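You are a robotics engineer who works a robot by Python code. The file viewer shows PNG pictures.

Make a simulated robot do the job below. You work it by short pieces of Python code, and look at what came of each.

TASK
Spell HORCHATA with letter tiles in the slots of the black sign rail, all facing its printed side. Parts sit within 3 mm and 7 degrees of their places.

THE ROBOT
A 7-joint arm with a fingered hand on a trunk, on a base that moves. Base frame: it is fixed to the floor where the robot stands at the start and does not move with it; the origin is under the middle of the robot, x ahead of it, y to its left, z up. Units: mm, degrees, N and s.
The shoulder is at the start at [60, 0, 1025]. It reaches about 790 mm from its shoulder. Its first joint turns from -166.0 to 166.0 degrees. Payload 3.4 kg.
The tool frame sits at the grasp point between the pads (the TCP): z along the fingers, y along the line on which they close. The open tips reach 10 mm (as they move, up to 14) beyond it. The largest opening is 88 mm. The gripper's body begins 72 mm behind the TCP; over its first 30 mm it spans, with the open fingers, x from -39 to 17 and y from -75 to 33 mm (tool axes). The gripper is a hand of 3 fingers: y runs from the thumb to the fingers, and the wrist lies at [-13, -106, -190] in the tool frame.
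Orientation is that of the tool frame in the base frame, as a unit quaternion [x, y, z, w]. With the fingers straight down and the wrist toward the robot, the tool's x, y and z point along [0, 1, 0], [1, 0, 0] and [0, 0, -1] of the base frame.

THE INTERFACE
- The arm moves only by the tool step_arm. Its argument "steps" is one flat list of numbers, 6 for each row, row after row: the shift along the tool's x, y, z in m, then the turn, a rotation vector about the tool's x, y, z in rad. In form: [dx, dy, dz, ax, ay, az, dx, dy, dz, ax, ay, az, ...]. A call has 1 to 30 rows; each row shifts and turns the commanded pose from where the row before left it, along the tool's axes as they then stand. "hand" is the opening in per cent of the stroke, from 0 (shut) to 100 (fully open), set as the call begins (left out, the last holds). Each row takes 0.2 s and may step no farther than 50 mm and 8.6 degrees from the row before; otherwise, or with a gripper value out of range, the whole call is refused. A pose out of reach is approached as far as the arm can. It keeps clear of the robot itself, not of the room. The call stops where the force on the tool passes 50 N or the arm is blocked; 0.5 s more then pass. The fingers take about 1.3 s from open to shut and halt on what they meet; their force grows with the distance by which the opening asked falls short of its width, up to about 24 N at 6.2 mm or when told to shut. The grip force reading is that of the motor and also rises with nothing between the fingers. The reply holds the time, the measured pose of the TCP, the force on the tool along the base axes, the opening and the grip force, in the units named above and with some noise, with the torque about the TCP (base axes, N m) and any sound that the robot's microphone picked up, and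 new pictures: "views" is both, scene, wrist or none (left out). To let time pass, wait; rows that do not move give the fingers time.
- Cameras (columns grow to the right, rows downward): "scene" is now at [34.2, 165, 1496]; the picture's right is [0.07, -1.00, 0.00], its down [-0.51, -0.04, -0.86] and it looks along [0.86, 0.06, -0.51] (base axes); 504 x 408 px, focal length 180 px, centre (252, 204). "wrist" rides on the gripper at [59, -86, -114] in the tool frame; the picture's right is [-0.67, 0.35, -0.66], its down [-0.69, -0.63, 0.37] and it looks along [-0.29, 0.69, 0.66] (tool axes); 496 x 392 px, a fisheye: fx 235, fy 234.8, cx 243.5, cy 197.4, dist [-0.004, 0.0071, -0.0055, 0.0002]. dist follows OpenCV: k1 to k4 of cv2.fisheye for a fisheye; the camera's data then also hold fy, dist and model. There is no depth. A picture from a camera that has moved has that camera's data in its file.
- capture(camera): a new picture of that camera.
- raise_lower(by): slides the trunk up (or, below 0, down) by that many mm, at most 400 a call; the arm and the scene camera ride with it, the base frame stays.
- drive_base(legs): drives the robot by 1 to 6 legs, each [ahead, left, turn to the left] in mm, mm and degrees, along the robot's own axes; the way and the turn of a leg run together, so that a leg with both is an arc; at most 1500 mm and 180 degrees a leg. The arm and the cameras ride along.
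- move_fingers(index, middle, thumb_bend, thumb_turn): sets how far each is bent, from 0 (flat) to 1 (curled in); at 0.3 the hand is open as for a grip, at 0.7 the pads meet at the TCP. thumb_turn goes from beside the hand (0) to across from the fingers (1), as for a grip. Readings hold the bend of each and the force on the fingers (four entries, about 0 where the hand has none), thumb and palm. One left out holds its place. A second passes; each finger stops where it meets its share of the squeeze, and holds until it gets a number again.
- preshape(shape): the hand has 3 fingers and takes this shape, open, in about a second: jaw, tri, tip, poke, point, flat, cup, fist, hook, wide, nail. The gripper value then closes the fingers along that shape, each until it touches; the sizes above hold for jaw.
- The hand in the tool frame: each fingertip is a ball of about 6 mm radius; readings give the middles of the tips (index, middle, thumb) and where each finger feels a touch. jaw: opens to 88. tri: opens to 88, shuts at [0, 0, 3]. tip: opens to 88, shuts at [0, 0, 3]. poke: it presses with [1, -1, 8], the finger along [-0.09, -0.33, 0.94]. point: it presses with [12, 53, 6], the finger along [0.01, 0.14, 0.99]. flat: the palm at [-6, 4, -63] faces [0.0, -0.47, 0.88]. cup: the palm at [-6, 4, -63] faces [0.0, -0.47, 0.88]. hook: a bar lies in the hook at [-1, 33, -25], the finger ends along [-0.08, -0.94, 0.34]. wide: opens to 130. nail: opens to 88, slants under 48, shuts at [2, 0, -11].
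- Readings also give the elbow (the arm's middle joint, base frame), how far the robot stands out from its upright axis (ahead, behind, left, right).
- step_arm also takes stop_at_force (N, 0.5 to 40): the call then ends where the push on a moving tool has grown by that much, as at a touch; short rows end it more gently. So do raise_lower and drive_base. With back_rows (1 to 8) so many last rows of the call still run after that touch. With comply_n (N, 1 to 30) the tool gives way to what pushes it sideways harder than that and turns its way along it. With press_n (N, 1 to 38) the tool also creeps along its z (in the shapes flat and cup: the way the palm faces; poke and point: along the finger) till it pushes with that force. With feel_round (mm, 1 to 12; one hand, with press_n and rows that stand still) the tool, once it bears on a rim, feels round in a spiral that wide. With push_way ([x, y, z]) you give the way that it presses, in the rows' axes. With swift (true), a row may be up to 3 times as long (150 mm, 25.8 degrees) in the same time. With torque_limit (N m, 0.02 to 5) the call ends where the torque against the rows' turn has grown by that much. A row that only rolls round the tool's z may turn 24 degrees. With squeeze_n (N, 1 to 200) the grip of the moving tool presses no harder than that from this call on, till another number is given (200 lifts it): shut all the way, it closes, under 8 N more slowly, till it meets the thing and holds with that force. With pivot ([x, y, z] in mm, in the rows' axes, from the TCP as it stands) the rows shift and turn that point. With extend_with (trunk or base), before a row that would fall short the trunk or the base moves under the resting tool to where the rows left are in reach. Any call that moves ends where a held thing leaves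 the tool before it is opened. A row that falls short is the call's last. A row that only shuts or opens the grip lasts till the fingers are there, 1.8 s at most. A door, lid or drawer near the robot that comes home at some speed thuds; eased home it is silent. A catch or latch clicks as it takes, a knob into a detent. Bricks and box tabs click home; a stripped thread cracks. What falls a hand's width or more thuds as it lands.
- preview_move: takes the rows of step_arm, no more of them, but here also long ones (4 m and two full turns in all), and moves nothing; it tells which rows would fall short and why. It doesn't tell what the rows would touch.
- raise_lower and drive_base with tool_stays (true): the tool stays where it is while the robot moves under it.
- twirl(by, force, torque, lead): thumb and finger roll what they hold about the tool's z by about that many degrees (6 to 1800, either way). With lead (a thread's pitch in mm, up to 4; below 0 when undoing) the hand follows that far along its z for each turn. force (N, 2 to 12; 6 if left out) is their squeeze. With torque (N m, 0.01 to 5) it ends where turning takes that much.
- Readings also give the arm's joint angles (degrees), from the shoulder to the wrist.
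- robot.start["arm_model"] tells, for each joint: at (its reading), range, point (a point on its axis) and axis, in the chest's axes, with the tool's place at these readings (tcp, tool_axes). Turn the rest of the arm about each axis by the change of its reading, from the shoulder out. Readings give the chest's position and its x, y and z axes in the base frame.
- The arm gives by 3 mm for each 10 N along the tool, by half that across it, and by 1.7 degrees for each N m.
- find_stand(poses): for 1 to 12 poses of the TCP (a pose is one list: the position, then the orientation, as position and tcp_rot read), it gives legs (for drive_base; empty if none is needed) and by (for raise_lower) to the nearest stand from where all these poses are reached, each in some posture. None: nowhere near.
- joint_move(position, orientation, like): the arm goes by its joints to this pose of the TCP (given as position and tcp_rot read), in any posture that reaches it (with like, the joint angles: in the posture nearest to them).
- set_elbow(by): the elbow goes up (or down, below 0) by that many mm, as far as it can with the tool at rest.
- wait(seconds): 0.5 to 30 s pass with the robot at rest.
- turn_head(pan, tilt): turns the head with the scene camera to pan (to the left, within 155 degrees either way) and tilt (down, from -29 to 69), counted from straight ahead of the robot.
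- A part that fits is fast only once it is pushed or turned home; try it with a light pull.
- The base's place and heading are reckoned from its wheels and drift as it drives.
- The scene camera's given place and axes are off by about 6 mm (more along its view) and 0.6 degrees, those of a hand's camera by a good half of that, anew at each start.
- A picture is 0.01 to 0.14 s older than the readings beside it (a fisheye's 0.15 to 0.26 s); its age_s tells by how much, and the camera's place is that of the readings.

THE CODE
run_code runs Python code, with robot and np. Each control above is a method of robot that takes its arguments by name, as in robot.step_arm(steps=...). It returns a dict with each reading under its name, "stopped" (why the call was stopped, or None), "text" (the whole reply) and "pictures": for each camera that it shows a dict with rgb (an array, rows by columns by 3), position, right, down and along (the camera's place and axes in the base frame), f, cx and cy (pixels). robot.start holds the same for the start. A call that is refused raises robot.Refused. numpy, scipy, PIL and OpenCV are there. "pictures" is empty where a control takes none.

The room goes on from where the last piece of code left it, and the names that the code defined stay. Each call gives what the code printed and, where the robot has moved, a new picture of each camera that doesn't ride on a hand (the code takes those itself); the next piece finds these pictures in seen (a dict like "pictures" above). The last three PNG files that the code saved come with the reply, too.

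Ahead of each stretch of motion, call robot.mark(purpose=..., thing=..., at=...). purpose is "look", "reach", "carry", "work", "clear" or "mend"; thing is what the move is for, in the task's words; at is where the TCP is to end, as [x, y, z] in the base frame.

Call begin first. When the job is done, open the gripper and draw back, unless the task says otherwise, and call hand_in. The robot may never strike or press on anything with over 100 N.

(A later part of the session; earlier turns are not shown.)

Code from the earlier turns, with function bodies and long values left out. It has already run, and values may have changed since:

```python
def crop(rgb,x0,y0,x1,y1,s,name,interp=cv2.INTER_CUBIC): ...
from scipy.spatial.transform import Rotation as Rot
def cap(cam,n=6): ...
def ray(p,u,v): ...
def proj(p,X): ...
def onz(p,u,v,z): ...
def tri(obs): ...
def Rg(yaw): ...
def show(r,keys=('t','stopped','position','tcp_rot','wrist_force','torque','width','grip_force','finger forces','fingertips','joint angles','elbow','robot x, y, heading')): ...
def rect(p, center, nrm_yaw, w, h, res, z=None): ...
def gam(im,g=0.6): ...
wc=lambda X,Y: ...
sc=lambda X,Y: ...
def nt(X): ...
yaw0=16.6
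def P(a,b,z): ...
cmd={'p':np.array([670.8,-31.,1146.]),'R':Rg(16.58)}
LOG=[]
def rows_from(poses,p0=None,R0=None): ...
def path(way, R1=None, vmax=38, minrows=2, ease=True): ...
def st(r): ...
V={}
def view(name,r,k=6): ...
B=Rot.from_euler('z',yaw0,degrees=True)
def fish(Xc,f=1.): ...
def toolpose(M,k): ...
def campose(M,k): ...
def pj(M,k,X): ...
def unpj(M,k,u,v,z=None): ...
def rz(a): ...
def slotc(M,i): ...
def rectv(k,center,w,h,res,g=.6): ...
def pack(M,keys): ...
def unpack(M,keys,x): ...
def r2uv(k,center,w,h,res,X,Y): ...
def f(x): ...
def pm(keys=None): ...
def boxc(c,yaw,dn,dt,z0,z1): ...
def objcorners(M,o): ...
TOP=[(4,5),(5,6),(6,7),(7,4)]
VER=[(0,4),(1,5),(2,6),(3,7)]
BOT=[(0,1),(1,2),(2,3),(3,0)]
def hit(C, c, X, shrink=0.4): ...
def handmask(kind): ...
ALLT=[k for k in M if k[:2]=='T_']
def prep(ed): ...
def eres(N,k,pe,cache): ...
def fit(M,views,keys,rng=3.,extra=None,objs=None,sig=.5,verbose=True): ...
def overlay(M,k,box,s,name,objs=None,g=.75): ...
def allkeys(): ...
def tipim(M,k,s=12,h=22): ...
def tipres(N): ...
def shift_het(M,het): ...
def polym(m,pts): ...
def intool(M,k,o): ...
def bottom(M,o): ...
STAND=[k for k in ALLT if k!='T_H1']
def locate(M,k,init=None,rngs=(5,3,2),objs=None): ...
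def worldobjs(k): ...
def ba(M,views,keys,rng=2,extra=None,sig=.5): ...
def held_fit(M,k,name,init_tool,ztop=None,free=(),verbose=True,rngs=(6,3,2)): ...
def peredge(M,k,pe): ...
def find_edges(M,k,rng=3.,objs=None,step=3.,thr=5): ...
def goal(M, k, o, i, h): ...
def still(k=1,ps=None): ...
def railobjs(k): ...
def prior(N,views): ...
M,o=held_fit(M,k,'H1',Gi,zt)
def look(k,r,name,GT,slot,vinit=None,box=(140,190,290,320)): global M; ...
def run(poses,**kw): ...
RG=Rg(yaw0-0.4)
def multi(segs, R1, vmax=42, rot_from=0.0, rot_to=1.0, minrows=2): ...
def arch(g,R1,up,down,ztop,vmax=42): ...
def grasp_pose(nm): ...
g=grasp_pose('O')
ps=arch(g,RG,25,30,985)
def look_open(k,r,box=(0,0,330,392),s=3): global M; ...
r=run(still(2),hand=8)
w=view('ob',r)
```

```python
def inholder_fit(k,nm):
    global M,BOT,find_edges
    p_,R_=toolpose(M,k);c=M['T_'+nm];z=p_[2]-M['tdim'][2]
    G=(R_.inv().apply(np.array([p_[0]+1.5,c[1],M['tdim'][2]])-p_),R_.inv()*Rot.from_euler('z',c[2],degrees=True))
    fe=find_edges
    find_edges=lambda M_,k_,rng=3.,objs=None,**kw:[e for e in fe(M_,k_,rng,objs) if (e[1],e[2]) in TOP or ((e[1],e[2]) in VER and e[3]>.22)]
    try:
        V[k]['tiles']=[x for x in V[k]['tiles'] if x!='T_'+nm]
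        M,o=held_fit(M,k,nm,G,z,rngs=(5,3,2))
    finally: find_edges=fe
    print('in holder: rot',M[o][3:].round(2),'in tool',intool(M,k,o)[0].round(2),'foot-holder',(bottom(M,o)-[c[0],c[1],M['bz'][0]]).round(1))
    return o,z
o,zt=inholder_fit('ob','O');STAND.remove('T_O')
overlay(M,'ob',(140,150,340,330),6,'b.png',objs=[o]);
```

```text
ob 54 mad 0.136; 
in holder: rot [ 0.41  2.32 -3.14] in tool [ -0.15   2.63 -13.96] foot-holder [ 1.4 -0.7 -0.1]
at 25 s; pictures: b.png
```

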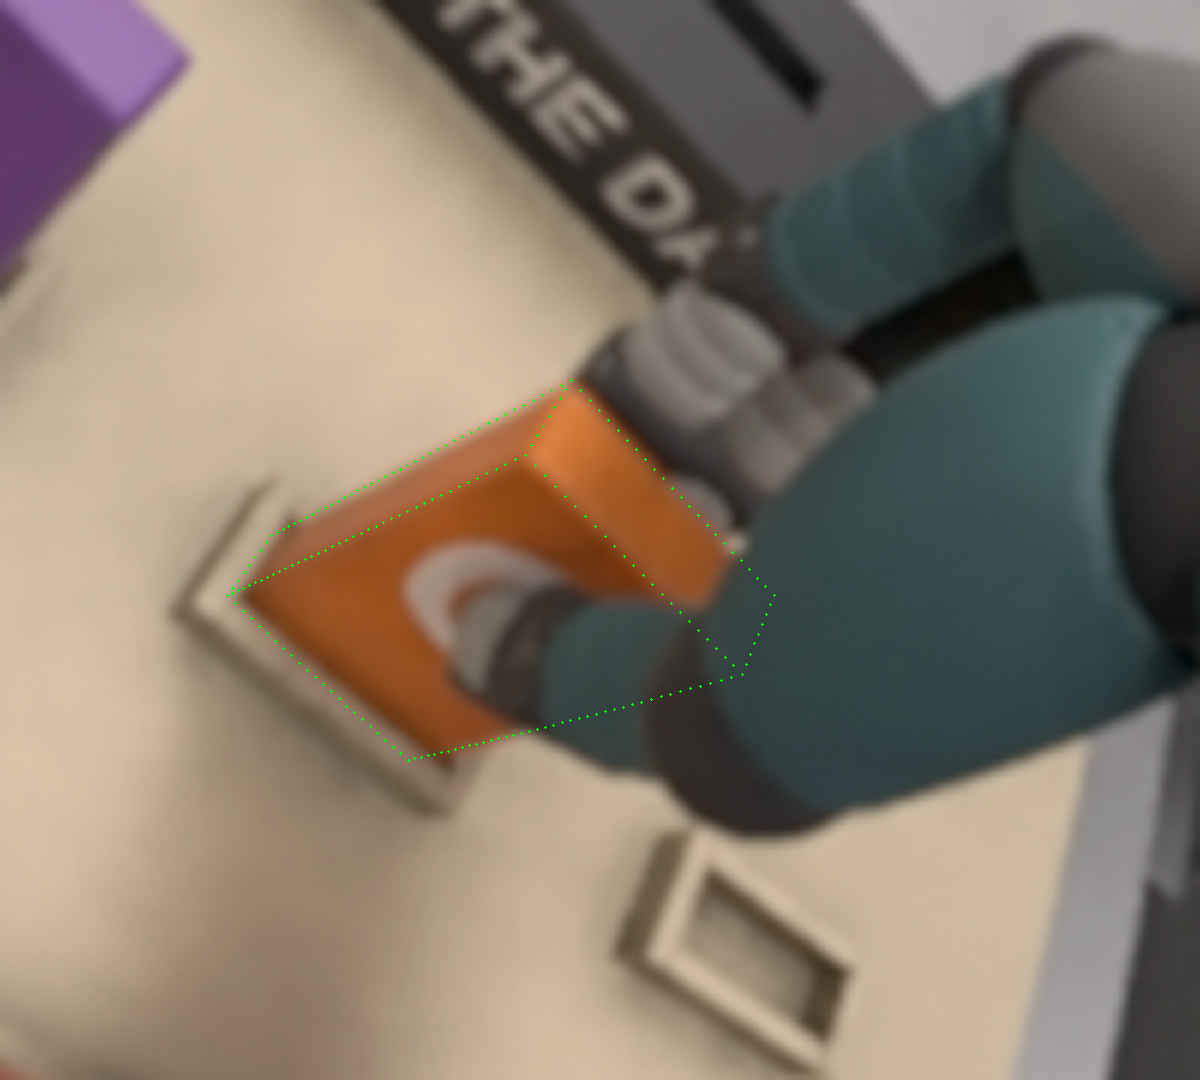

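```python
gp,gR=goal(M,'ob',o,1,12);GT=intool(M,'ob',o)
robot.mark(purpose='carry',thing='letter tile O',at=[float(x) for x in gp-[0,0,30]])
ps=arch(gp,gR,35,8,992);print([nt(p).tolist() for p,_ in ps])
r=run(ps+still(1,ps));st(r)
PLACED=[]
def addplaced(nm,i):
    c=slotc(M,i);M['G_p'+nm]=np.r_[c+[0,0,M['th'][0]-18],0,0,M['rail'][2]];PLACED.append('G_p'+nm)
addplaced('H1',0)
def held_fit(M,k,name,init_tool,ztop=None,free=(),verbose=True,rngs=(6,3,2)):
    p_,R_=toolpose(M,k);o='G_'+name+k
    M[o]=np.r_[p_+R_.apply(init_tool[0]),(R_*init_tool[1]).as_rotvec(degrees=True)]
    w=V[k];w['tiles']=[x for x in w['tiles'] if x!=o]+[o];w['held']=o;mk=w['mask'];w['mask']='thumb'
    ex=(lambda N:[(intool(N,k,o)[0][2]-ztop)/.5]) if ztop is not None else None
    for rng in rngs: M=fit(M,[k],[o]+list(free),rng,objs=[o],extra=ex,verbose=verbose and rng==rngs[-1])
    w['mask']=mk;w['peh']=w['pe']
    return M,o
def worldobjs(k): return ['rail','board']+['s%d'%i for i in range(8)]+[x for x in V[k]['tiles'] if x[0]!='G']
def locate(M,k,init=None,rngs=(5,3,2),objs=None):
    M['v_'+k]=np.zeros(6) if init is None else init.copy()
    for rng in rngs: M=fit(M,[k],['v_'+k],rng,objs=objs or worldobjs(k),verbose=rng==rngs[-1])
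    return M
def look(k,r,name,GT,slot,vinit=None,box=(120,170,290,320)):
    global M
    w=view(k,r) if r is not None else V[k]
    w['mask']='shut';w['tiles']=list(STAND)+PLACED
    M['v_'+k]=np.zeros(6) if vinit is None else vinit.copy()
    M,o=held_fit(M,k,name,GT,zt,verbose=False);G=intool(M,k,o)
    M=locate(M,k,vinit,rngs=(4,3,2));M,o=held_fit(M,k,name,G,zt,rngs=(3,2))
    print('view',M['v_'+k].round(2),'tile rot',M[o][3:].round(2),'in tool',intool(M,k,o)[0].round(2),'foot-slot',(bottom(M,o)-slotc(M,slot)).round(1))
    overlay(M,k,box,7,'a.png',objs=['rail',o]+['s%d'%i for i in range(8)],g=.8)
    return o
o=look('oc',r,'O',GT,1)
```

```text
[[679.3, -76.2, 922.0], [679.3, -76.2, 939.8], [679.6, -75.9, 966.8], [690.7, -57.4, 988.6], [710.4, -24.7, 991.6], [731.4, 10.1, 992.0], [752.4, 44.9, 992.0], [772.2, 77.8, 991.8], [789.6, 106.7, 990.4], [802.2, 127.6, 981.3], [803.4, 129.5, 963.8], [803.4, 129.5, 957.3]]
t 28.3 pos [806.2 129.8 957.6] cmd [803.4 129.5 957.3] rot(n,t,z) [-0.6 -2.5  2.3] F [ 0.6 -0.5 -0.2] Tq [-0.01, -0.03, -0.02] w 10.0 g 10.8 ff [5.5, 3.2, 0.1, 0.0, 8.7, 0.0] tips [[5.5, 9.2, 2.8], [-9.1, 9.5, 2.9], [0.7, -10.0, 1.2]] J [-18.0, 29.6, -6.4, 83.9, -9.3, 28.4, 17.8] None
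oc 280 mad 0.182; 
oc 135 mad 0.121; 
view [ 0.22  0.47  1.99  0.01 -0.15 -0.06] tile rot [ 0.22 -0.51  1.92] in tool [  0.32   1.79 -14.52] foot-slot [-0.8  2.4 14.1]
at 28 s; pictures: scene, a.png
```

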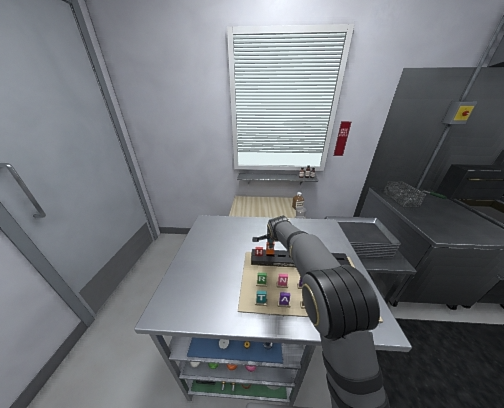

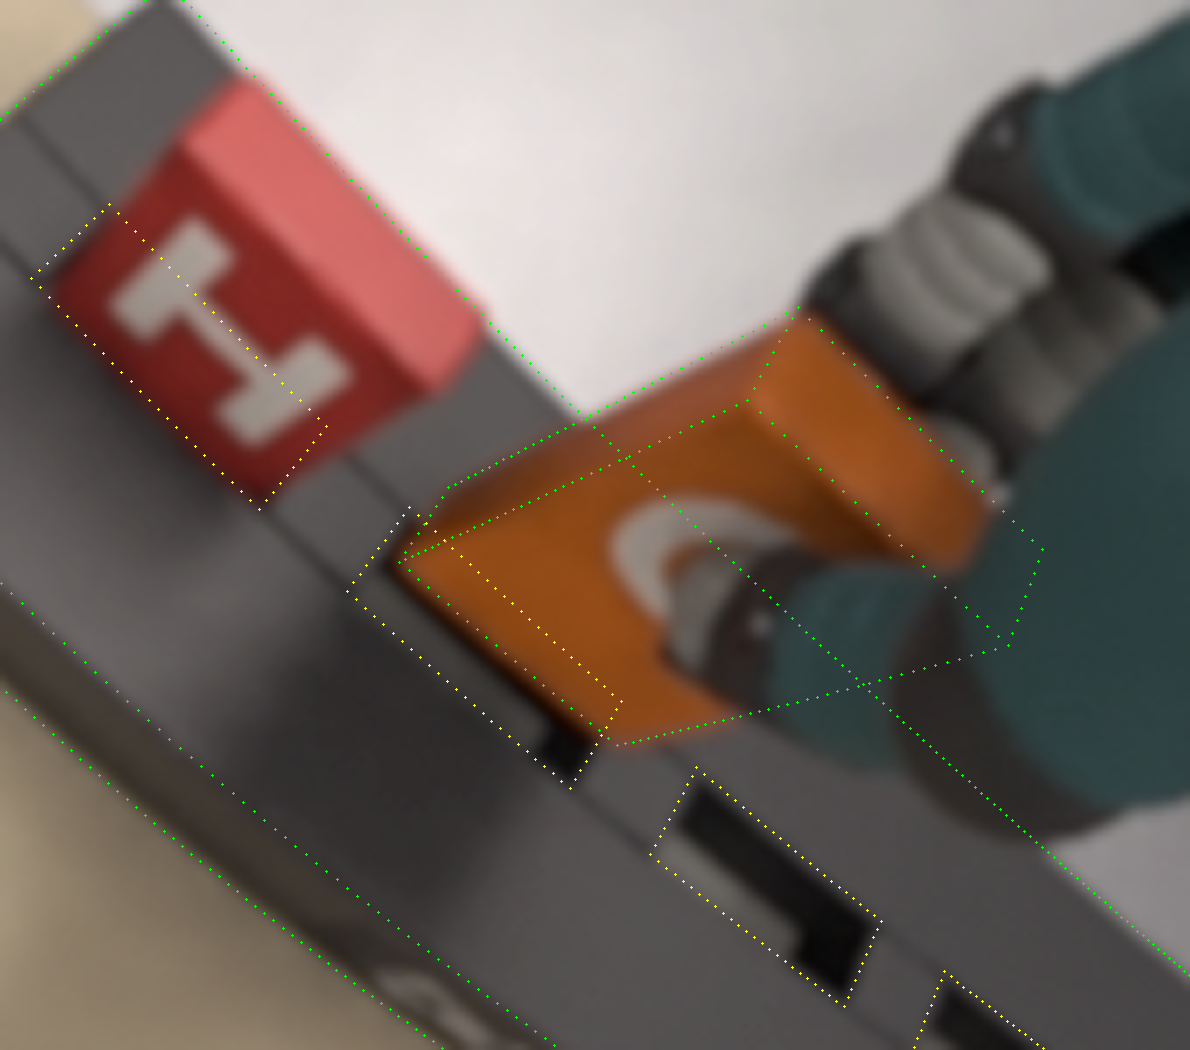

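```python
def insert(k,o,i,F=5):
    gp,gR=goal(M,k,o,i,0)
    h=(bottom(M,o)-slotc(M,i))[2]
    ps=[(gp+[0,0,z],gR) for z in (min(h-4,8),3,-2,-7,-12,-15.5,-17.5,-19,-20.5)]
    r=run(ps,stop_at_force=F);st(r);print('depth by command',round(cmd['p'][2]-gp[2],1));return r
r=insert('oc',o,1)
o=look('od',r,'O',intool(M,'oc',o),1,M['v_oc'])
```

```text
STOPPED stopped in row 9: the force on the tool changed by as much a off line 0.3
t 31.0 pos [805.9 126.4 927.2] cmd [804.6 127.3 927.2] rot(n,t,z) [-0.5 -2.   0.2] F [1.4 0.3 1.1] Tq [0.04, -0.01, 0.02] w 10.4 g 12.6 ff [6.5, 3.8, 0.1, 0.0, 9.6, 0.1] tips [[5.5, 9.2, 2.8], [-9.1, 9.5, 2.9], [0.7, -10.0, 1.2]] J [-20.0, 32.2, -8.8, 85.9, -10.7, 24.7, 21.9] stopped in row 9: the force on the tool changed by as much as was asked; the commanded pose now lies on the row's line, as far along as the tool got
depth by command -16.1
od 247 mad 0.165; 
od 50 mad 0.205; 
view [-0.35  0.33 -1.2  -0.03 -0.24  0.18] tile rot [-0.57 -0.01  0.29] in tool [  0.45   2.31 -14.18] foot-slot [ -0.1  -0.6 -19.6]
at 31 s; pictures: scene, a.png
```

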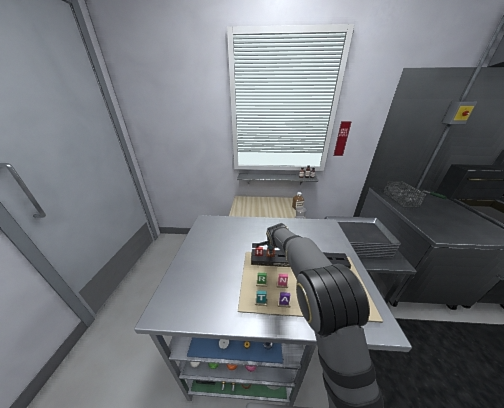

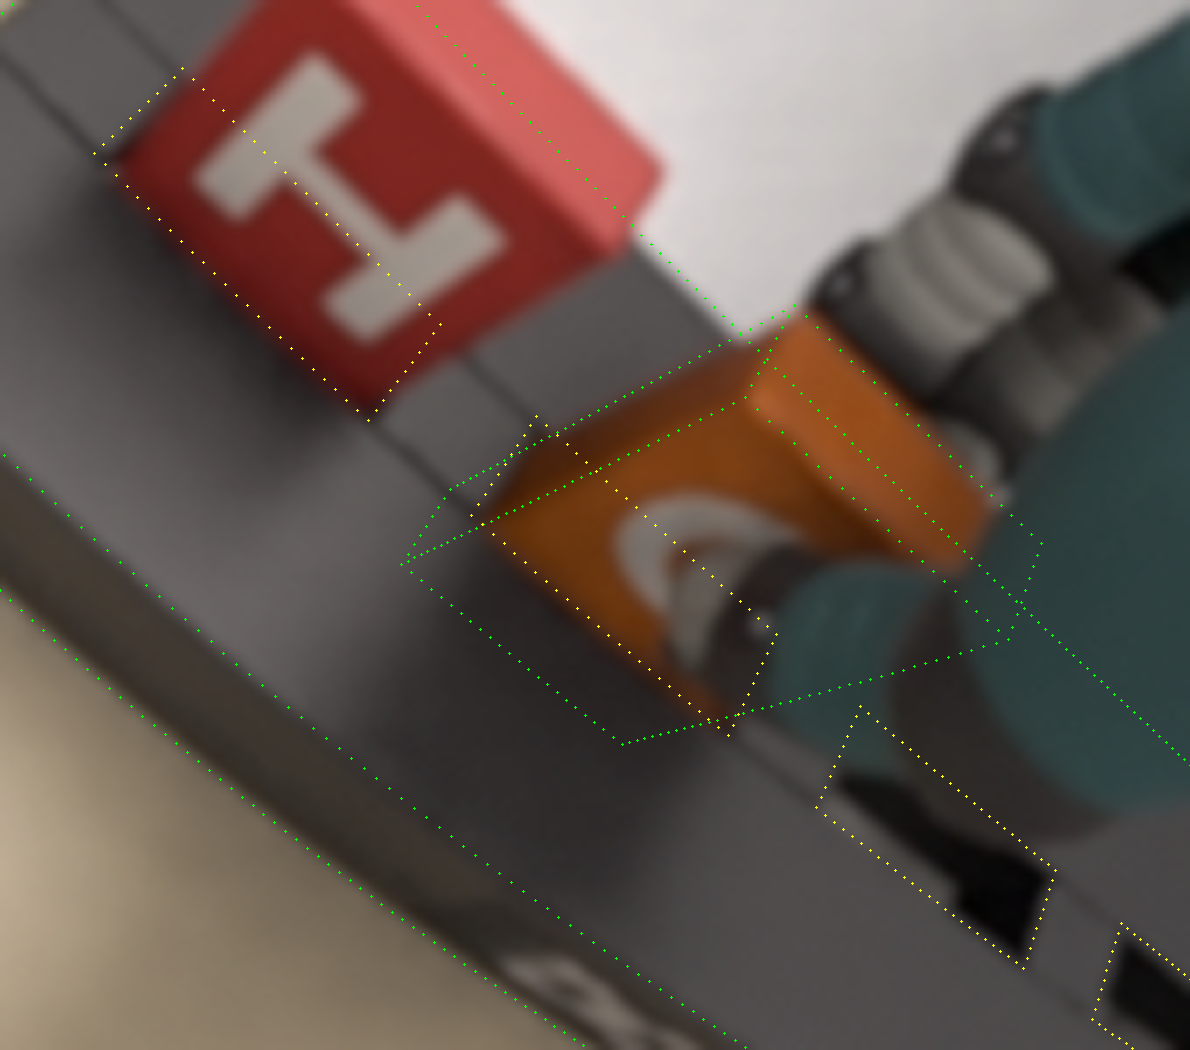

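```python
def grasp_pose(nm):
    c=M['T_'+nm];return P(c[0]-1.6,c[1]-(0.0065*c[1]-0.4),915.5)
def release_and_reach(prev,i,nm,k,ztop=978):
    g=grasp_pose(nm)
    robot.mark(purpose='clear',thing='letter tile '+prev[0],at=[float(x) for x in cmd['p']+[0,0,40]])
    r=run(still(1),hand=42);st(r);addplaced(prev,i)
    robot.mark(purpose='reach',thing='letter tile '+nm[0],at=[float(x) for x in g])
    ps=arch(g,RG,25,30,ztop);r=run(ps+still(1,ps));st(r)
    look_open(k,r,nm)
def look_open(k,r,nm,box=(0,0,330,392),s=3):
    global M
    w=view(k,r);w['mask']='half';w['tiles']=list(STAND)+PLACED
    M=locate(M,k)
    M=fit(M,[k],['T_'+nm],2,objs=['T_'+nm])
    print(M['v_'+k].round(2),'tool',toolpose(M,k)[0].round(1),'tile',M['T_'+nm].round(1));overlay(M,k,box,s,'a.png')
release_and_reach('O',1,'R','ra')
```

```text
t 32.5 pos [805.3 127.  925.4] cmd [804.6 127.3 927.2] rot(n,t,z) [-0.6 -1.9  0.3] F [ 0.1 -1.2  0.3] Tq [0.0, -0.01, 0.0] w 36.0 g 0.0 ff [0.0, 0.0, 0.0, 0.0, 0.1, 0.1] tips [[5.2, 24.0, 3.4], [-10.7, 24.1, 2.7], [-0.4, -24.5, 2.7]] J [-20.1, 32.3, -8.8, 85.8, -10.7, 24.6, 22.0] None
t 34.8 pos [679.5 161.6 912.6] cmd [678.7 162.3 915.5] rot(n,t,z) [ 0.   0.  -0.2] F [0.1 0.2 0.4] Tq [0.03, -0.02, -0.01] w 36.3 g 0.1 ff [0.0, 0.0, 0.1, 0.0, 0.0, 0.0] tips [[5.2, 24.0, 3.4], [-10.7, 24.1, 2.7], [-0.4, -24.5, 2.7]] J [-37.6, 13.0, -15.6, 116.3, -32.7, 19.6, 51.7] None
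ra 266 mad 0.231; 
ra 37 mad 0.155; 
[-2.24 -0.84  0.29  0.4   0.3   0.21] tool [676.5 161.5 915.8] tile [679.8 163.7  -2.8]
at 35 s; pictures: scene, a.png
```

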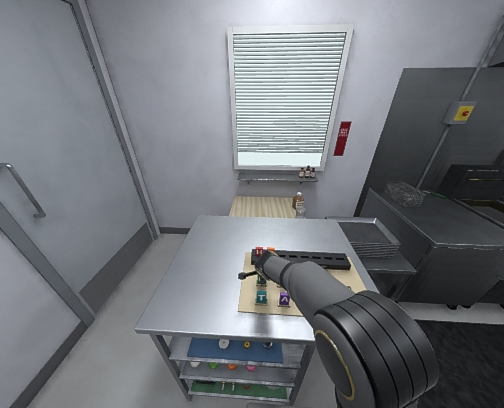

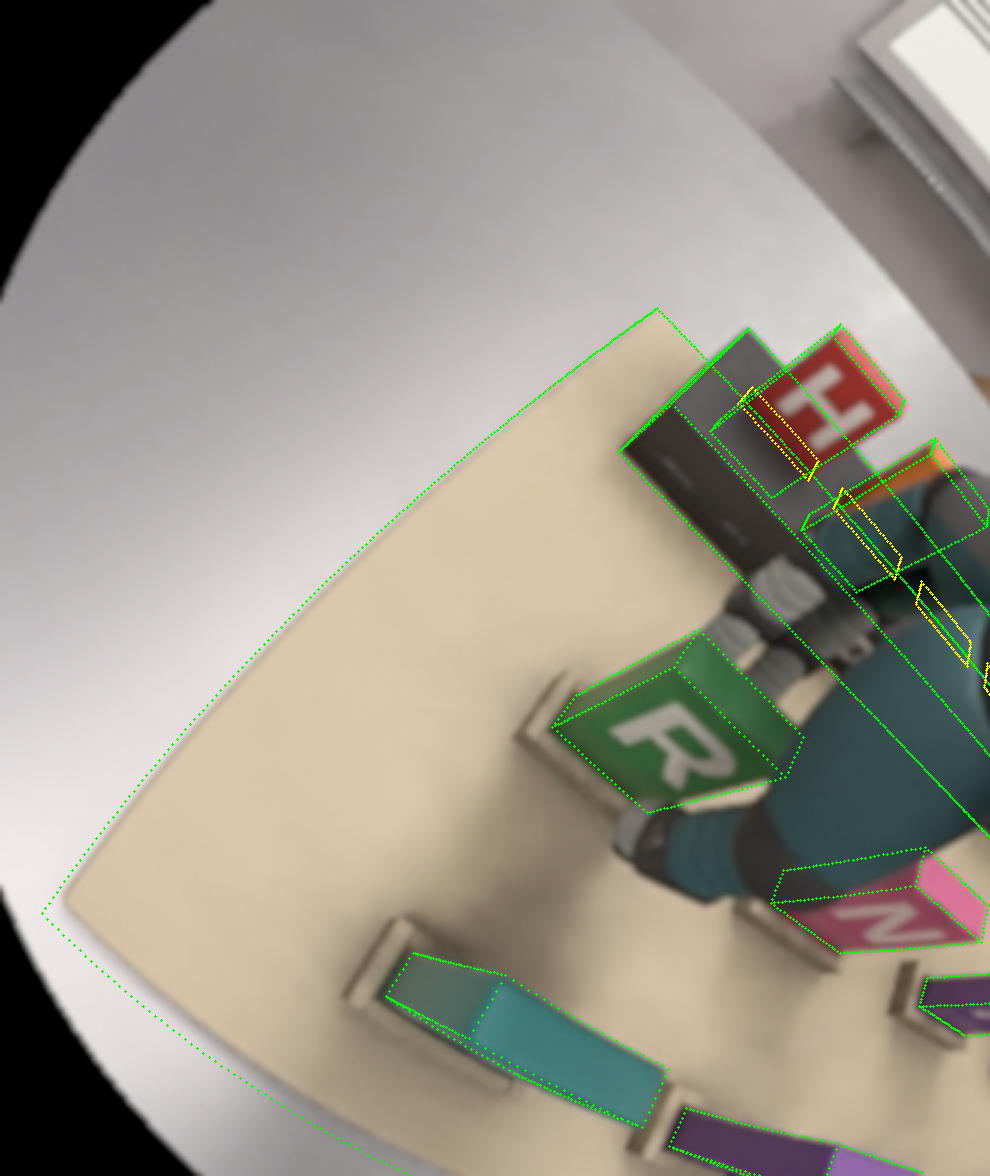

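```python
BIAS=P(2.,-.6,0)
def grip(nm,k0,k):
    global M,zt
    d=M['T_'+nm][:2]-toolpose(M,k0)[0][:2]-[1.3,.3]
    print('trim',d.round(1))
    q=cmd['p']+P(d[0],d[1],0) if np.abs(d).max()>1 else cmd['p']
    r=run([(q,cmd['R'])]*2,hand=8);st(r)
    if r['grip_force']<6: 
        r=run(still(2));st(r)
    w=view(k,r);w['mask']='shut';w['tiles']=[x for x in STAND if x!='T_'+nm]+PLACED
    M=locate(M,k,M['v_'+k0],rngs=(3,2))
    o,zt=inholder_fit(k,nm);STAND.remove('T_'+nm)
    overlay(M,k,(140,150,340,330),6,'b.png',objs=[o]);return o
o=grip('R','ra','rb')
```

```text
trim [2.  1.9]
t 35.8 pos [681.5 164.9 915. ] cmd [680.7 164.2 915.5] rot(n,t,z) [ 0.   0.  -0.2] F [ 0.4  0.3 -0.1] Tq [-0.01, 0.0, 0.02] w 11.1 g 15.0 ff [2.2, 0.7, 0.0, 0.1, 3.0, 0.0] tips [[5.0, 9.2, 4.1], [-10.0, 10.2, 3.6], [0.6, -12.1, 1.5]] J [-37.6, 13.6, -15.3, 115.5, -32.3, 19.9, 51.6] None
rb 239 mad 0.148; 
rb 44 mad 0.143; 
in holder: rot [-2.82 -6.63 -2.26] in tool [ -0.59  -0.   -15.4 ] foot-holder [ 5.8 -2.5  0.4]
at 36 s; pictures: scene, b.png
```

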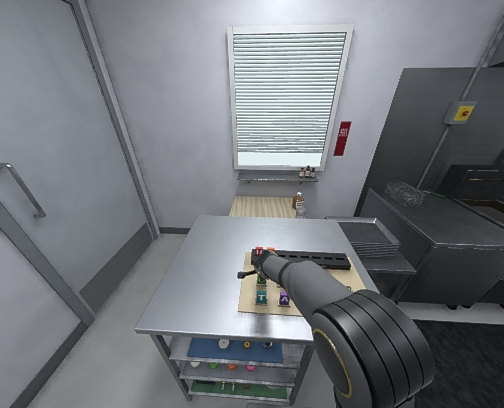

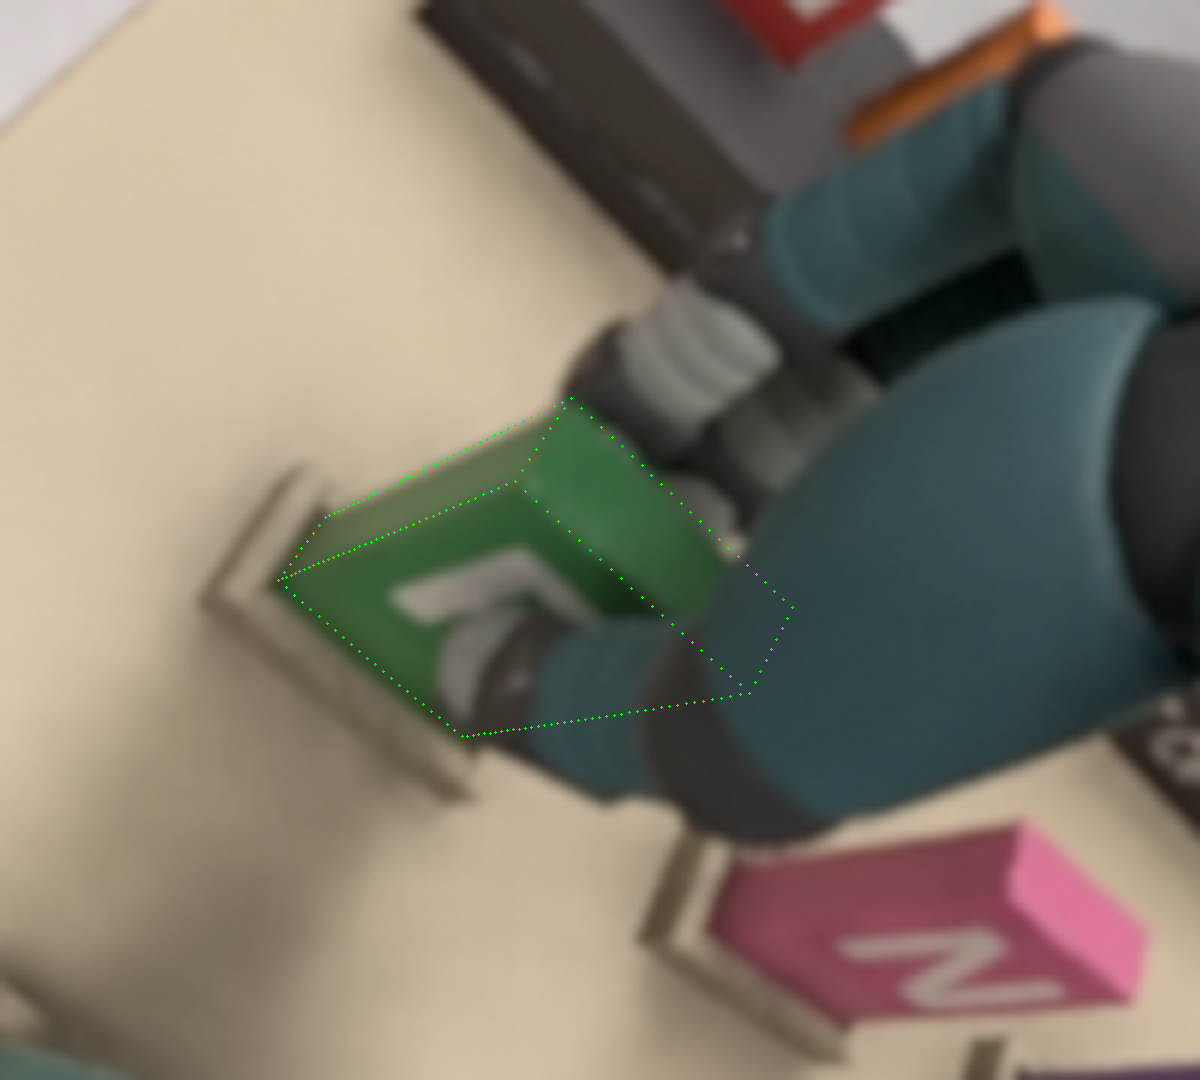

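```python
def held_fit(M,k,name,init_tool,ztop=None,free=(),verbose=True,rngs=(6,3,2),foot=None):
    p_,R_=toolpose(M,k);o='G_'+name+k
    M[o]=np.r_[p_+R_.apply(init_tool[0]),(R_*init_tool[1]).as_rotvec(degrees=True)]
    w=V[k];w['tiles']=[x for x in w['tiles'] if x!=o]+[o];w['held']=o;mk=w['mask'];w['mask']='thumb'
    ex=lambda N:np.r_[(intool(N,k,o)[0][2]-ztop)/.4,[] if foot is None else (bottom(N,o)-foot)/.35]
    for rng in rngs: M=fit(M,[k],[o]+list(free),rng,objs=[o],extra=ex,verbose=verbose and rng==rngs[-1])
    w['mask']=mk;w['peh']=w['pe']
    return M,o
def inholder_fit(k,nm):
    global M,find_edges
    p_,R_=toolpose(M,k);c=M['T_'+nm];z=p_[2]-M['tdim'][2]
    G=(R_.inv().apply(np.array([p_[0]+1.5,c[1],M['tdim'][2]])-p_),R_.inv()*Rot.from_euler('z',-1,degrees=True))
    fe=find_edges
    find_edges=lambda M_,k_,rng=3.,objs=None,**kw:[e for e in fe(M_,k_,rng,objs) if (e[1],e[2]) in TOP or ((e[1],e[2]) in VER and e[3]>.22)]
    try:
        V[k]['tiles']=[x for x in V[k]['tiles'] if x!='T_'+nm]
        M,o=held_fit(M,k,nm,G,z,rngs=(5,3,2),foot=np.array([c[0],c[1],M['bz'][0]]))
    finally: find_edges=fe
    print('in holder: rot',M[o][3:].round(2),'in tool',intool(M,k,o)[0].round(2),'foot-holder',(bottom(M,o)-[c[0],c[1],M['bz'][0]]).round(1))
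    return o,z
w=view('rc',LOG[-1]);w['mask']='shut';w['tiles']=list(STAND)+PLACED
print(np.abs(w['rgb'].astype(float)-V['rb']['rgb'])[210:290,170:270].max())
M=locate(M,'rc',M['v_rb'],rngs=(3,2));print(M['v_rc'].round(2))
o,zt=inholder_fit('rc','R')
overlay(M,'rc',(140,150,340,330),6,'b.png',objs=[o]);
```

```text
5.0
rc 240 mad 0.139; 
[-2.08  0.72 -0.9   0.19  0.18  0.03]
rc 48 mad 0.284; 
in holder: rot [-0.5  -1.34 -1.99] in tool [ -0.36  -0.02 -15.55] foot-holder [0.3 0.3 0.1]
at 36 s; pictures: b.png
```

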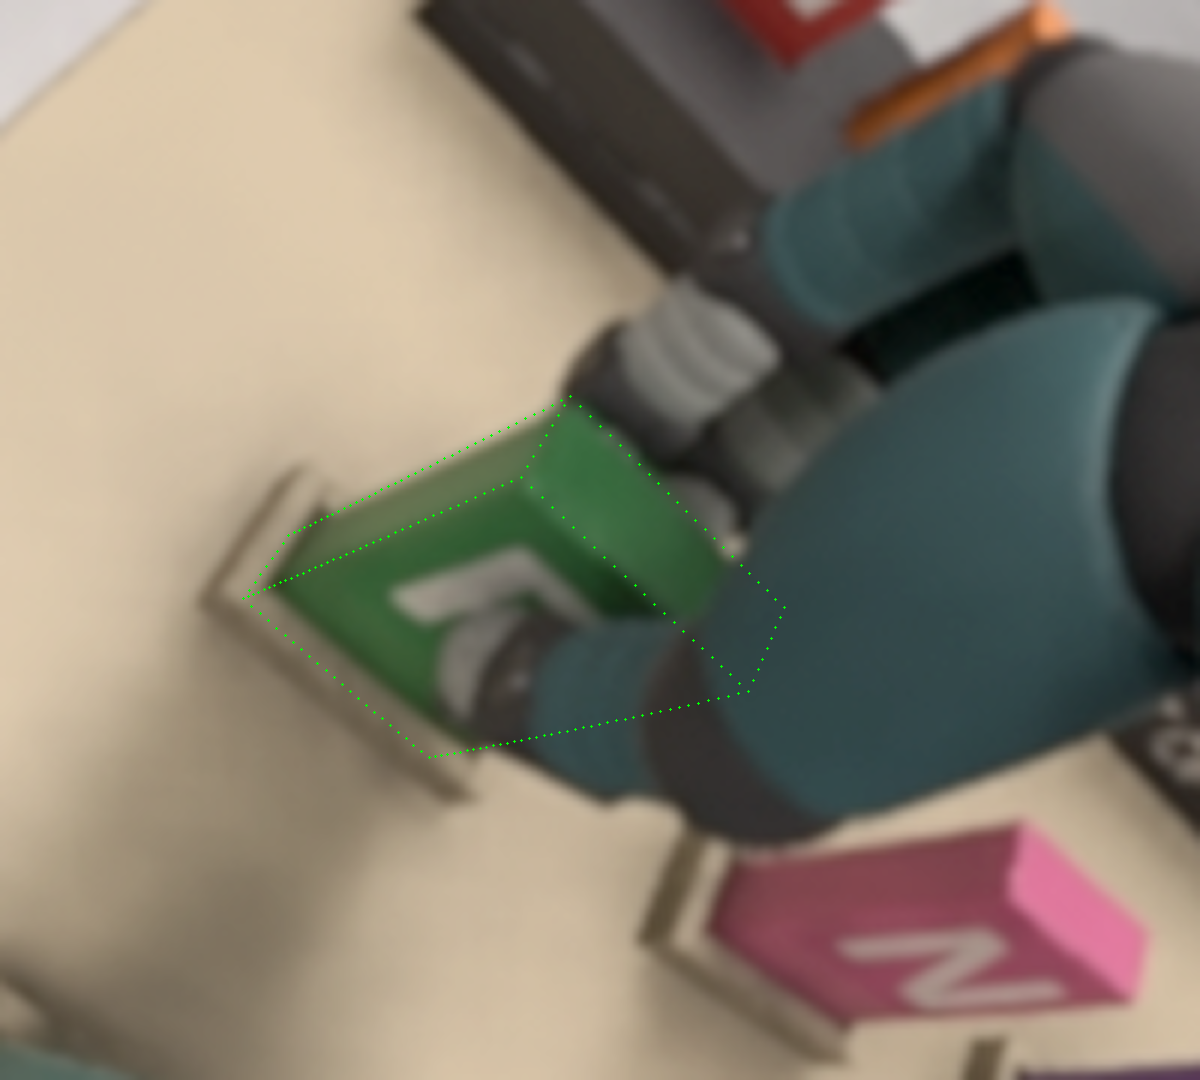

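```python
def nominal_held(k,nm):
    # tile with its foot in the holder and its gripped part at the grip's usual middle
    global M,zt
    p_,R_=toolpose(M,k);c=M['T_'+nm];zt=p_[2]-M['tdim'][2]
    lean=np.degrees((p_[0]+1.3-c[0])/45);o='G_'+nm+k
    rv=np.array([0,lean,-.4]);M[o]=np.r_[np.array([c[0],c[1],M['bz'][0]])+Rot.from_rotvec(rv,degrees=True).apply([0,0,M['th'][0]]),rv]
    return o
def carry(k,o,nm,i,k2,ztop=992,pre=0,up=35):
    N=dict(M);gp,gR=goal(M,k,o,i,12);GT=intool(M,k,o)
    gp=gp+B.apply(M['v_'+k][:3]*[.6,.6,.6])-P(0,.3,.5)
    robot.mark(purpose='carry',thing='letter tile '+nm[0],at=[float(x) for x in gp-[0,0,30]])
    ps=arch(gp,gR,up,8,ztop);r=run(still(pre)+ps+still(1,ps));st(r)
    return look(k2,r,nm,GT,i)
o=nominal_held('rc','R');print(M[o])
o=carry('rc',o,'R',2,'rd',ztop=980,pre=2)
```

```text
[680.00462788 163.70367339 930.08576955   0.           0.21048393  -0.4       ]
t 38.9 pos [806.6  80.4 954.5] cmd [805.3  78.9 956.2] rot(n,t,z) [ 0.1  0.1 -0.2] F [-0.9 -1.  -1.7] Tq [0.01, 0.01, -0.04] w 8.9 g 9.5 ff [4.4, 2.8, 0.0, 0.0, 7.4, 0.1] tips [[5.8, 8.9, 2.7], [-9.4, 10.0, 3.3], [0.2, -10.8, 1.9]] J [-12.4, 29.2, -6.9, 84.2, -2.2, 30.0, 9.3] None
rd 261 mad 0.147; 
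rd 118 mad 0.167; 
view [-1.09  1.51 -1.96  0.14 -0.13  0.12] tile rot [-0.07 -0.46 -1.14] in tool [ -1.1    1.08 -15.84] foot-slot [-0.1  1.  10.2]
at 39 s; pictures: scene, a.png
```

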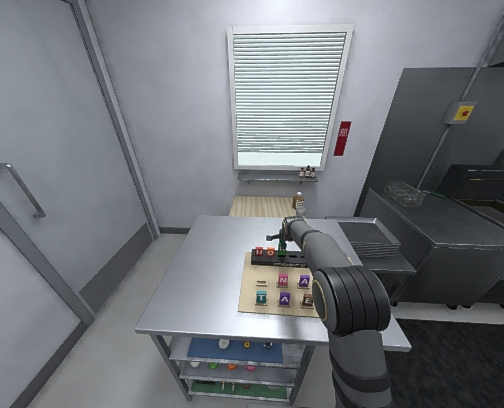

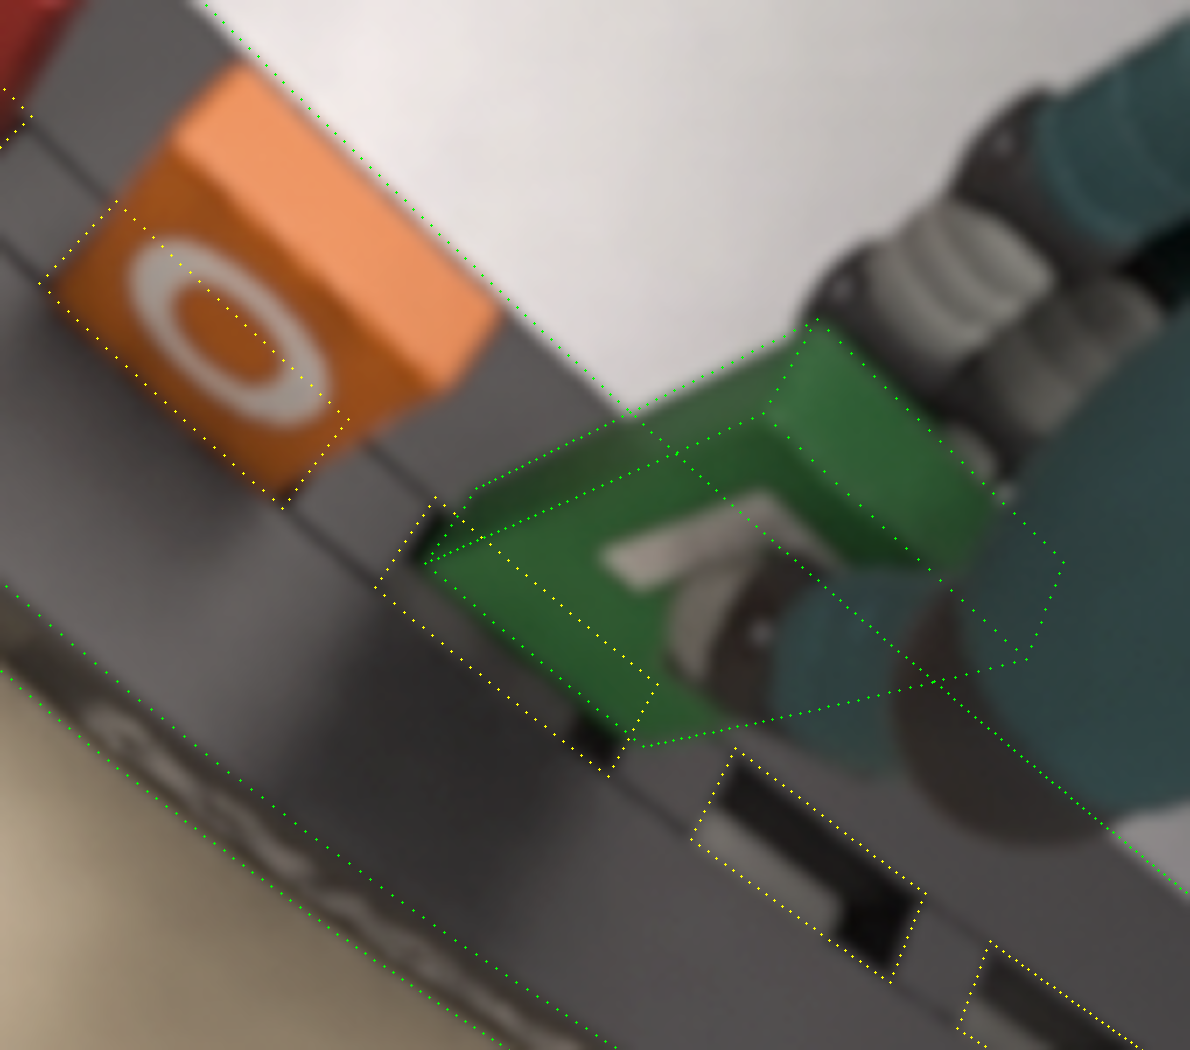

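```python
r=insert('rd',o,2)
o=look('re',r,'R',intool(M,'rd',o),2,M['v_rd'])
```

```text
t 41.3 pos [808.2  77.7 925.7] cmd [805.7  77.9 925.5] rot(n,t,z) [ 0.1 -0.1  0.2] F [0.  0.4 1.9] Tq [0.0, 0.0, 0.02] w 8.1 g 3.9 ff [3.1, 1.8, 0.0, 0.0, 5.0, 0.0] tips [[4.5, 8.1, 3.7], [-9.5, 9.5, 3.7], [0.2, -10.8, 1.9]] J [-11.6, 31.5, -6.3, 86.3, -1.9, 25.4, 8.5] None
depth by command -20.5
re 224 mad 0.141; 
re 41 mad 0.123; 
view [-0.28  0.85 -0.28  0.07 -0.29 -0.08] tile rot [-0.19 -0.92  0.71] in tool [ -0.96   1.1  -15.47] foot-slot [  1.7  -0.7 -19.2]
at 41 s; pictures: scene, a.png
```

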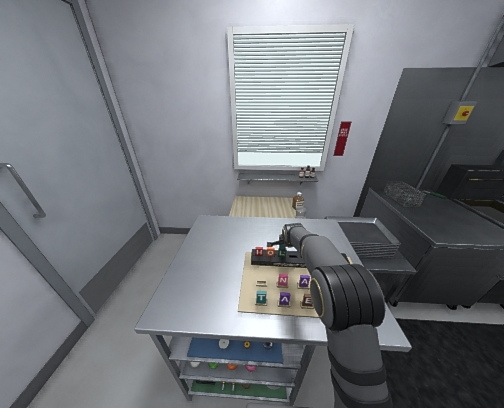

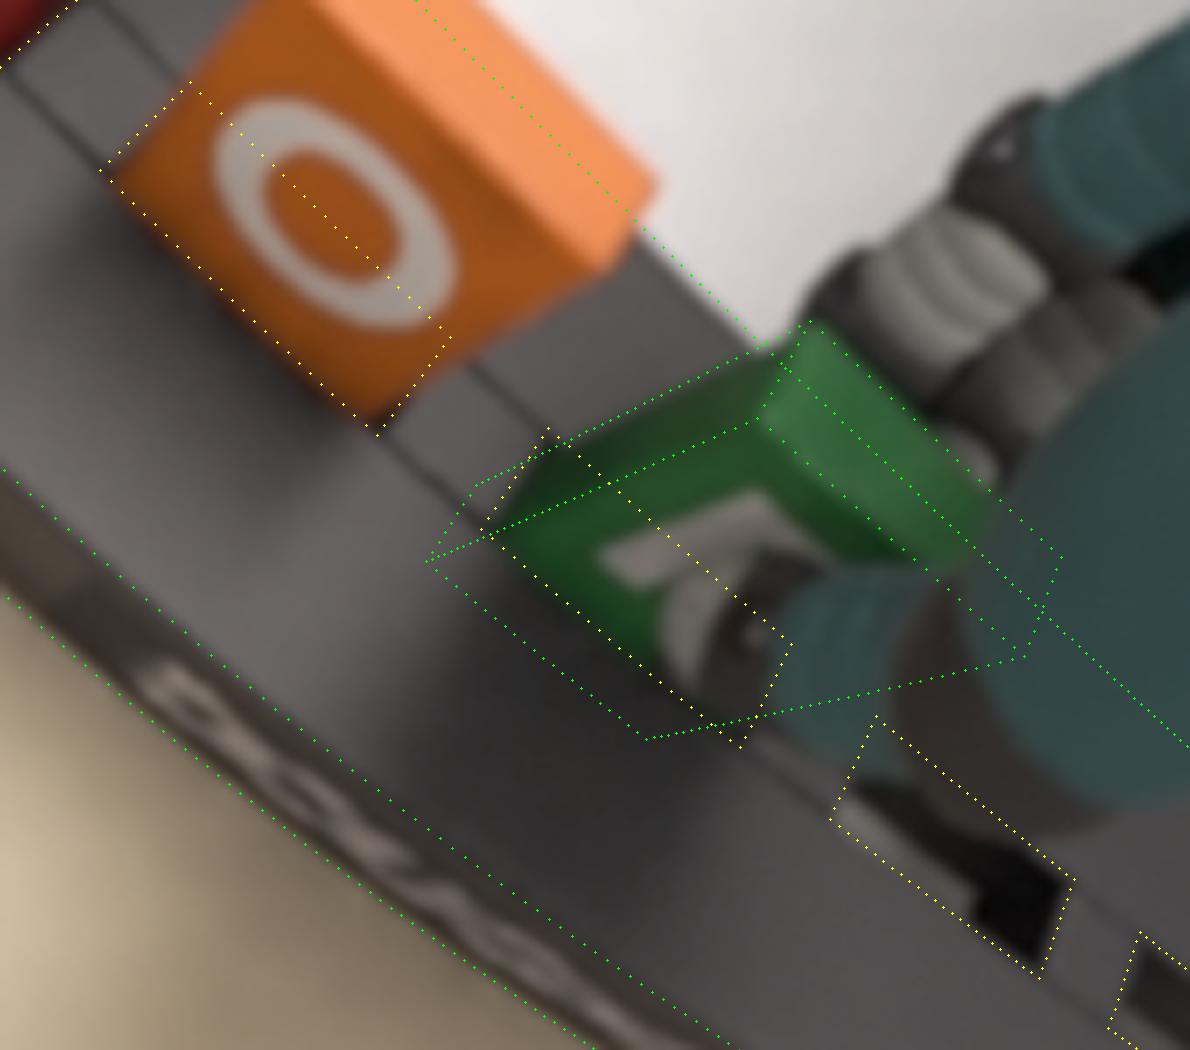

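```python
def grasp_pose(nm):
    c=M['T_'+nm];return P(c[0]-1.3+0.005*(c[1]+50),c[1]-0.3-(0.005*c[1]),915.5)
def release_and_reach(prev,i,nm,k,ztop=978):
    g=grasp_pose(nm)
    robot.mark(purpose='clear',thing='letter tile '+prev[0],at=[float(x) for x in cmd['p']+[0,0,40]])
    r=run(still(1),hand=42);st(r);addplaced(prev,i)
    cmd['p']=.3*cmd['p']+.7*(np.array(r['position'])-BIAS)
    robot.mark(purpose='reach',thing='letter tile '+nm[0],at=[float(x) for x in g])
    ps=arch(g,RG,25,30,ztop)
    pv=robot.preview_move(steps=rows_from(ps))['text'];print(pv[:60])
    if not pv.startswith('every row'): print(pv);return
    r=run(ps+still(1,ps));st(r)
    look_open(k,r,nm)
release_and_reach('R',2,'C','ca')
```

```text
t 42.9 pos [808.4  77.3 925. ] cmd [805.7  77.9 925.5] rot(n,t,z) [ 0.1 -0.1  0.2] F [-0.  -0.4  0.7] Tq [-0.02, 0.04, 0.01] w 35.5 g 0.0 ff [0.0, 0.0, 0.0, 0.0, 0.0, 0.0] tips [[4.7, 24.1, 3.1], [-9.6, 23.6, 3.9], [0.0, -25.0, 2.9]] J [-11.6, 31.6, -6.3, 86.4, -1.9, 25.3, 8.5] None
every row is in reach
fingertips at the last pose, as now be
t 46.7 pos [ 601.6 -156.7  914.1] cmd [ 601.4 -155.6  915.5] rot(n,t,z) [ 0.2 -0.  -0.2] F [-0.7 -0.4  1.3] Tq [0.03, -0.03, -0.03] w 35.2 g 0.0 ff [0.0, 0.1, 0.1, 0.0, 0.1, 0.1] tips [[4.7, 24.1, 3.1], [-9.6, 23.6, 3.9], [0.0, -25.0, 2.9]] J [22.4, 3.4, -13.5, 128.0, 52.7, 27.1, -78.8] None
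ca 419 mad 0.11; 
ca 28 mad 0.063; 
[-1.67 -0.7  -1.58  0.2   0.46  0.1 ] tool [ 599.7 -156.3  913.9] tile [ 602.4 -155.8   -3.5]
at 47 s; pictures: scene, a.png
```

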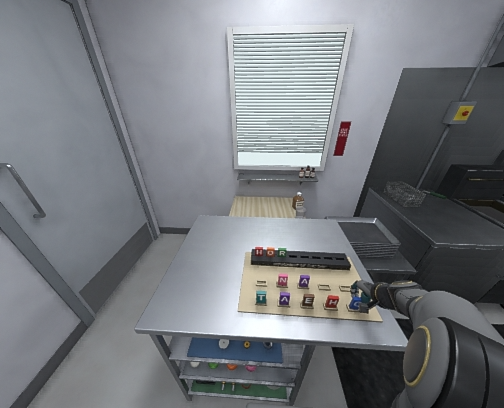

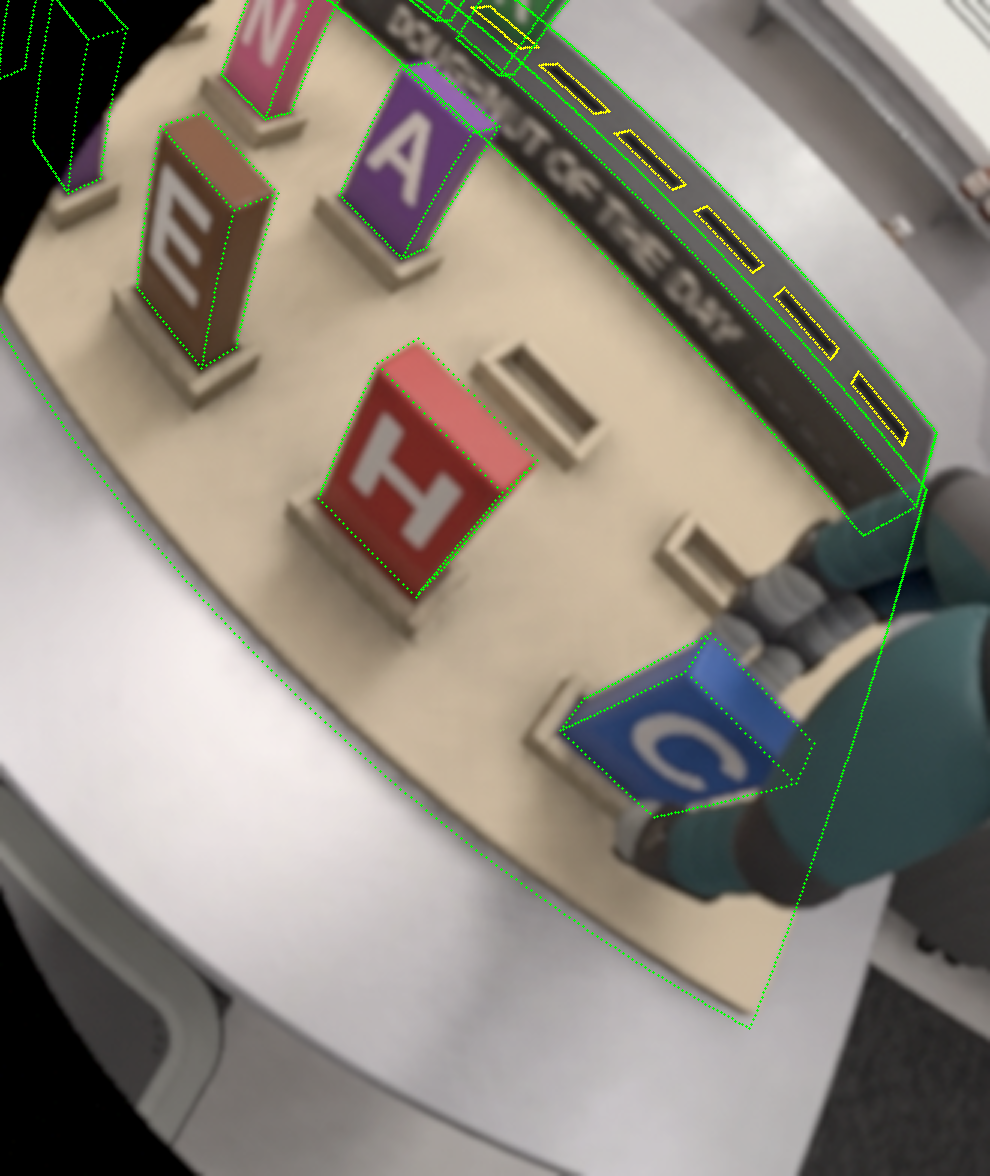

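```python
def grip(nm,k0,k):
    global M
    d=M['T_'+nm][:2]-toolpose(M,k0)[0][:2]-[1.3,.3];print('off centre',d.round(1))
    assert np.abs(d).max()<3.5
    r=run(still(2),hand=7);st(r)
    assert 6<r['width']<13 and r['grip_force']>4
    w=view(k,r,3);w['mask']='shut';STAND.remove('T_'+nm);w['tiles']=list(STAND)+PLACED
    M['v_'+k]=M['v_'+k0].copy()
    return nominal_held(k,nm)
o=grip('C','ca','cb');print(M[o].round(1))
o=carry('cb',o,'C',3,'cc',ztop=995,up=40)
```

```text
off centre [1.4 0.2]
t 48.1 pos [ 601.8 -156.7  914.2] cmd [ 601.4 -155.6  915.5] rot(n,t,z) [ 0.2 -0.  -0.2] F [ 0.7  0.1 -0.6] Tq [0.02, -0.02, 0.02] w 8.4 g 11.4 ff [7.9, 4.7, 0.1, 0.0, 12.0, 0.0] tips [[4.7, 8.7, 2.8], [-8.9, 9.1, 3.1], [-0.4, -9.5, 1.8]] J [22.4, 3.4, -13.5, 128.0, 52.8, 27.1, -78.8] None
[ 600.5 -155.8  930.1    0.    -1.8   -0.4]
t 51.4 pos [806.   27.7 953.6] cmd [804.7  27.7 955.9] rot(n,t,z) [-0.1  1.6 -0.2] F [-0.7  0.4  0. ] Tq [0.0, -0.04, 0.04] w 9.5 g 12.1 ff [7.0, 4.1, 0.0, 0.0, 11.1, 0.1] tips [[4.7, 8.7, 2.8], [-8.9, 9.1, 3.1], [-0.4, -9.5, 1.8]] J [-3.3, 29.1, -3.4, 83.6, 1.6, 32.0, 0.1] None
cc 238 mad 0.164; 
cc 121 mad 0.222; 
view [-1.62  0.9   0.39 -0.11 -0.21  0.02] tile rot [-1.22  1.06 -0.76] in tool [  0.08   1.22 -16.34] foot-slot [-1.7 -0.8 12.7]
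at 51 s; pictures: scene, a.png
```

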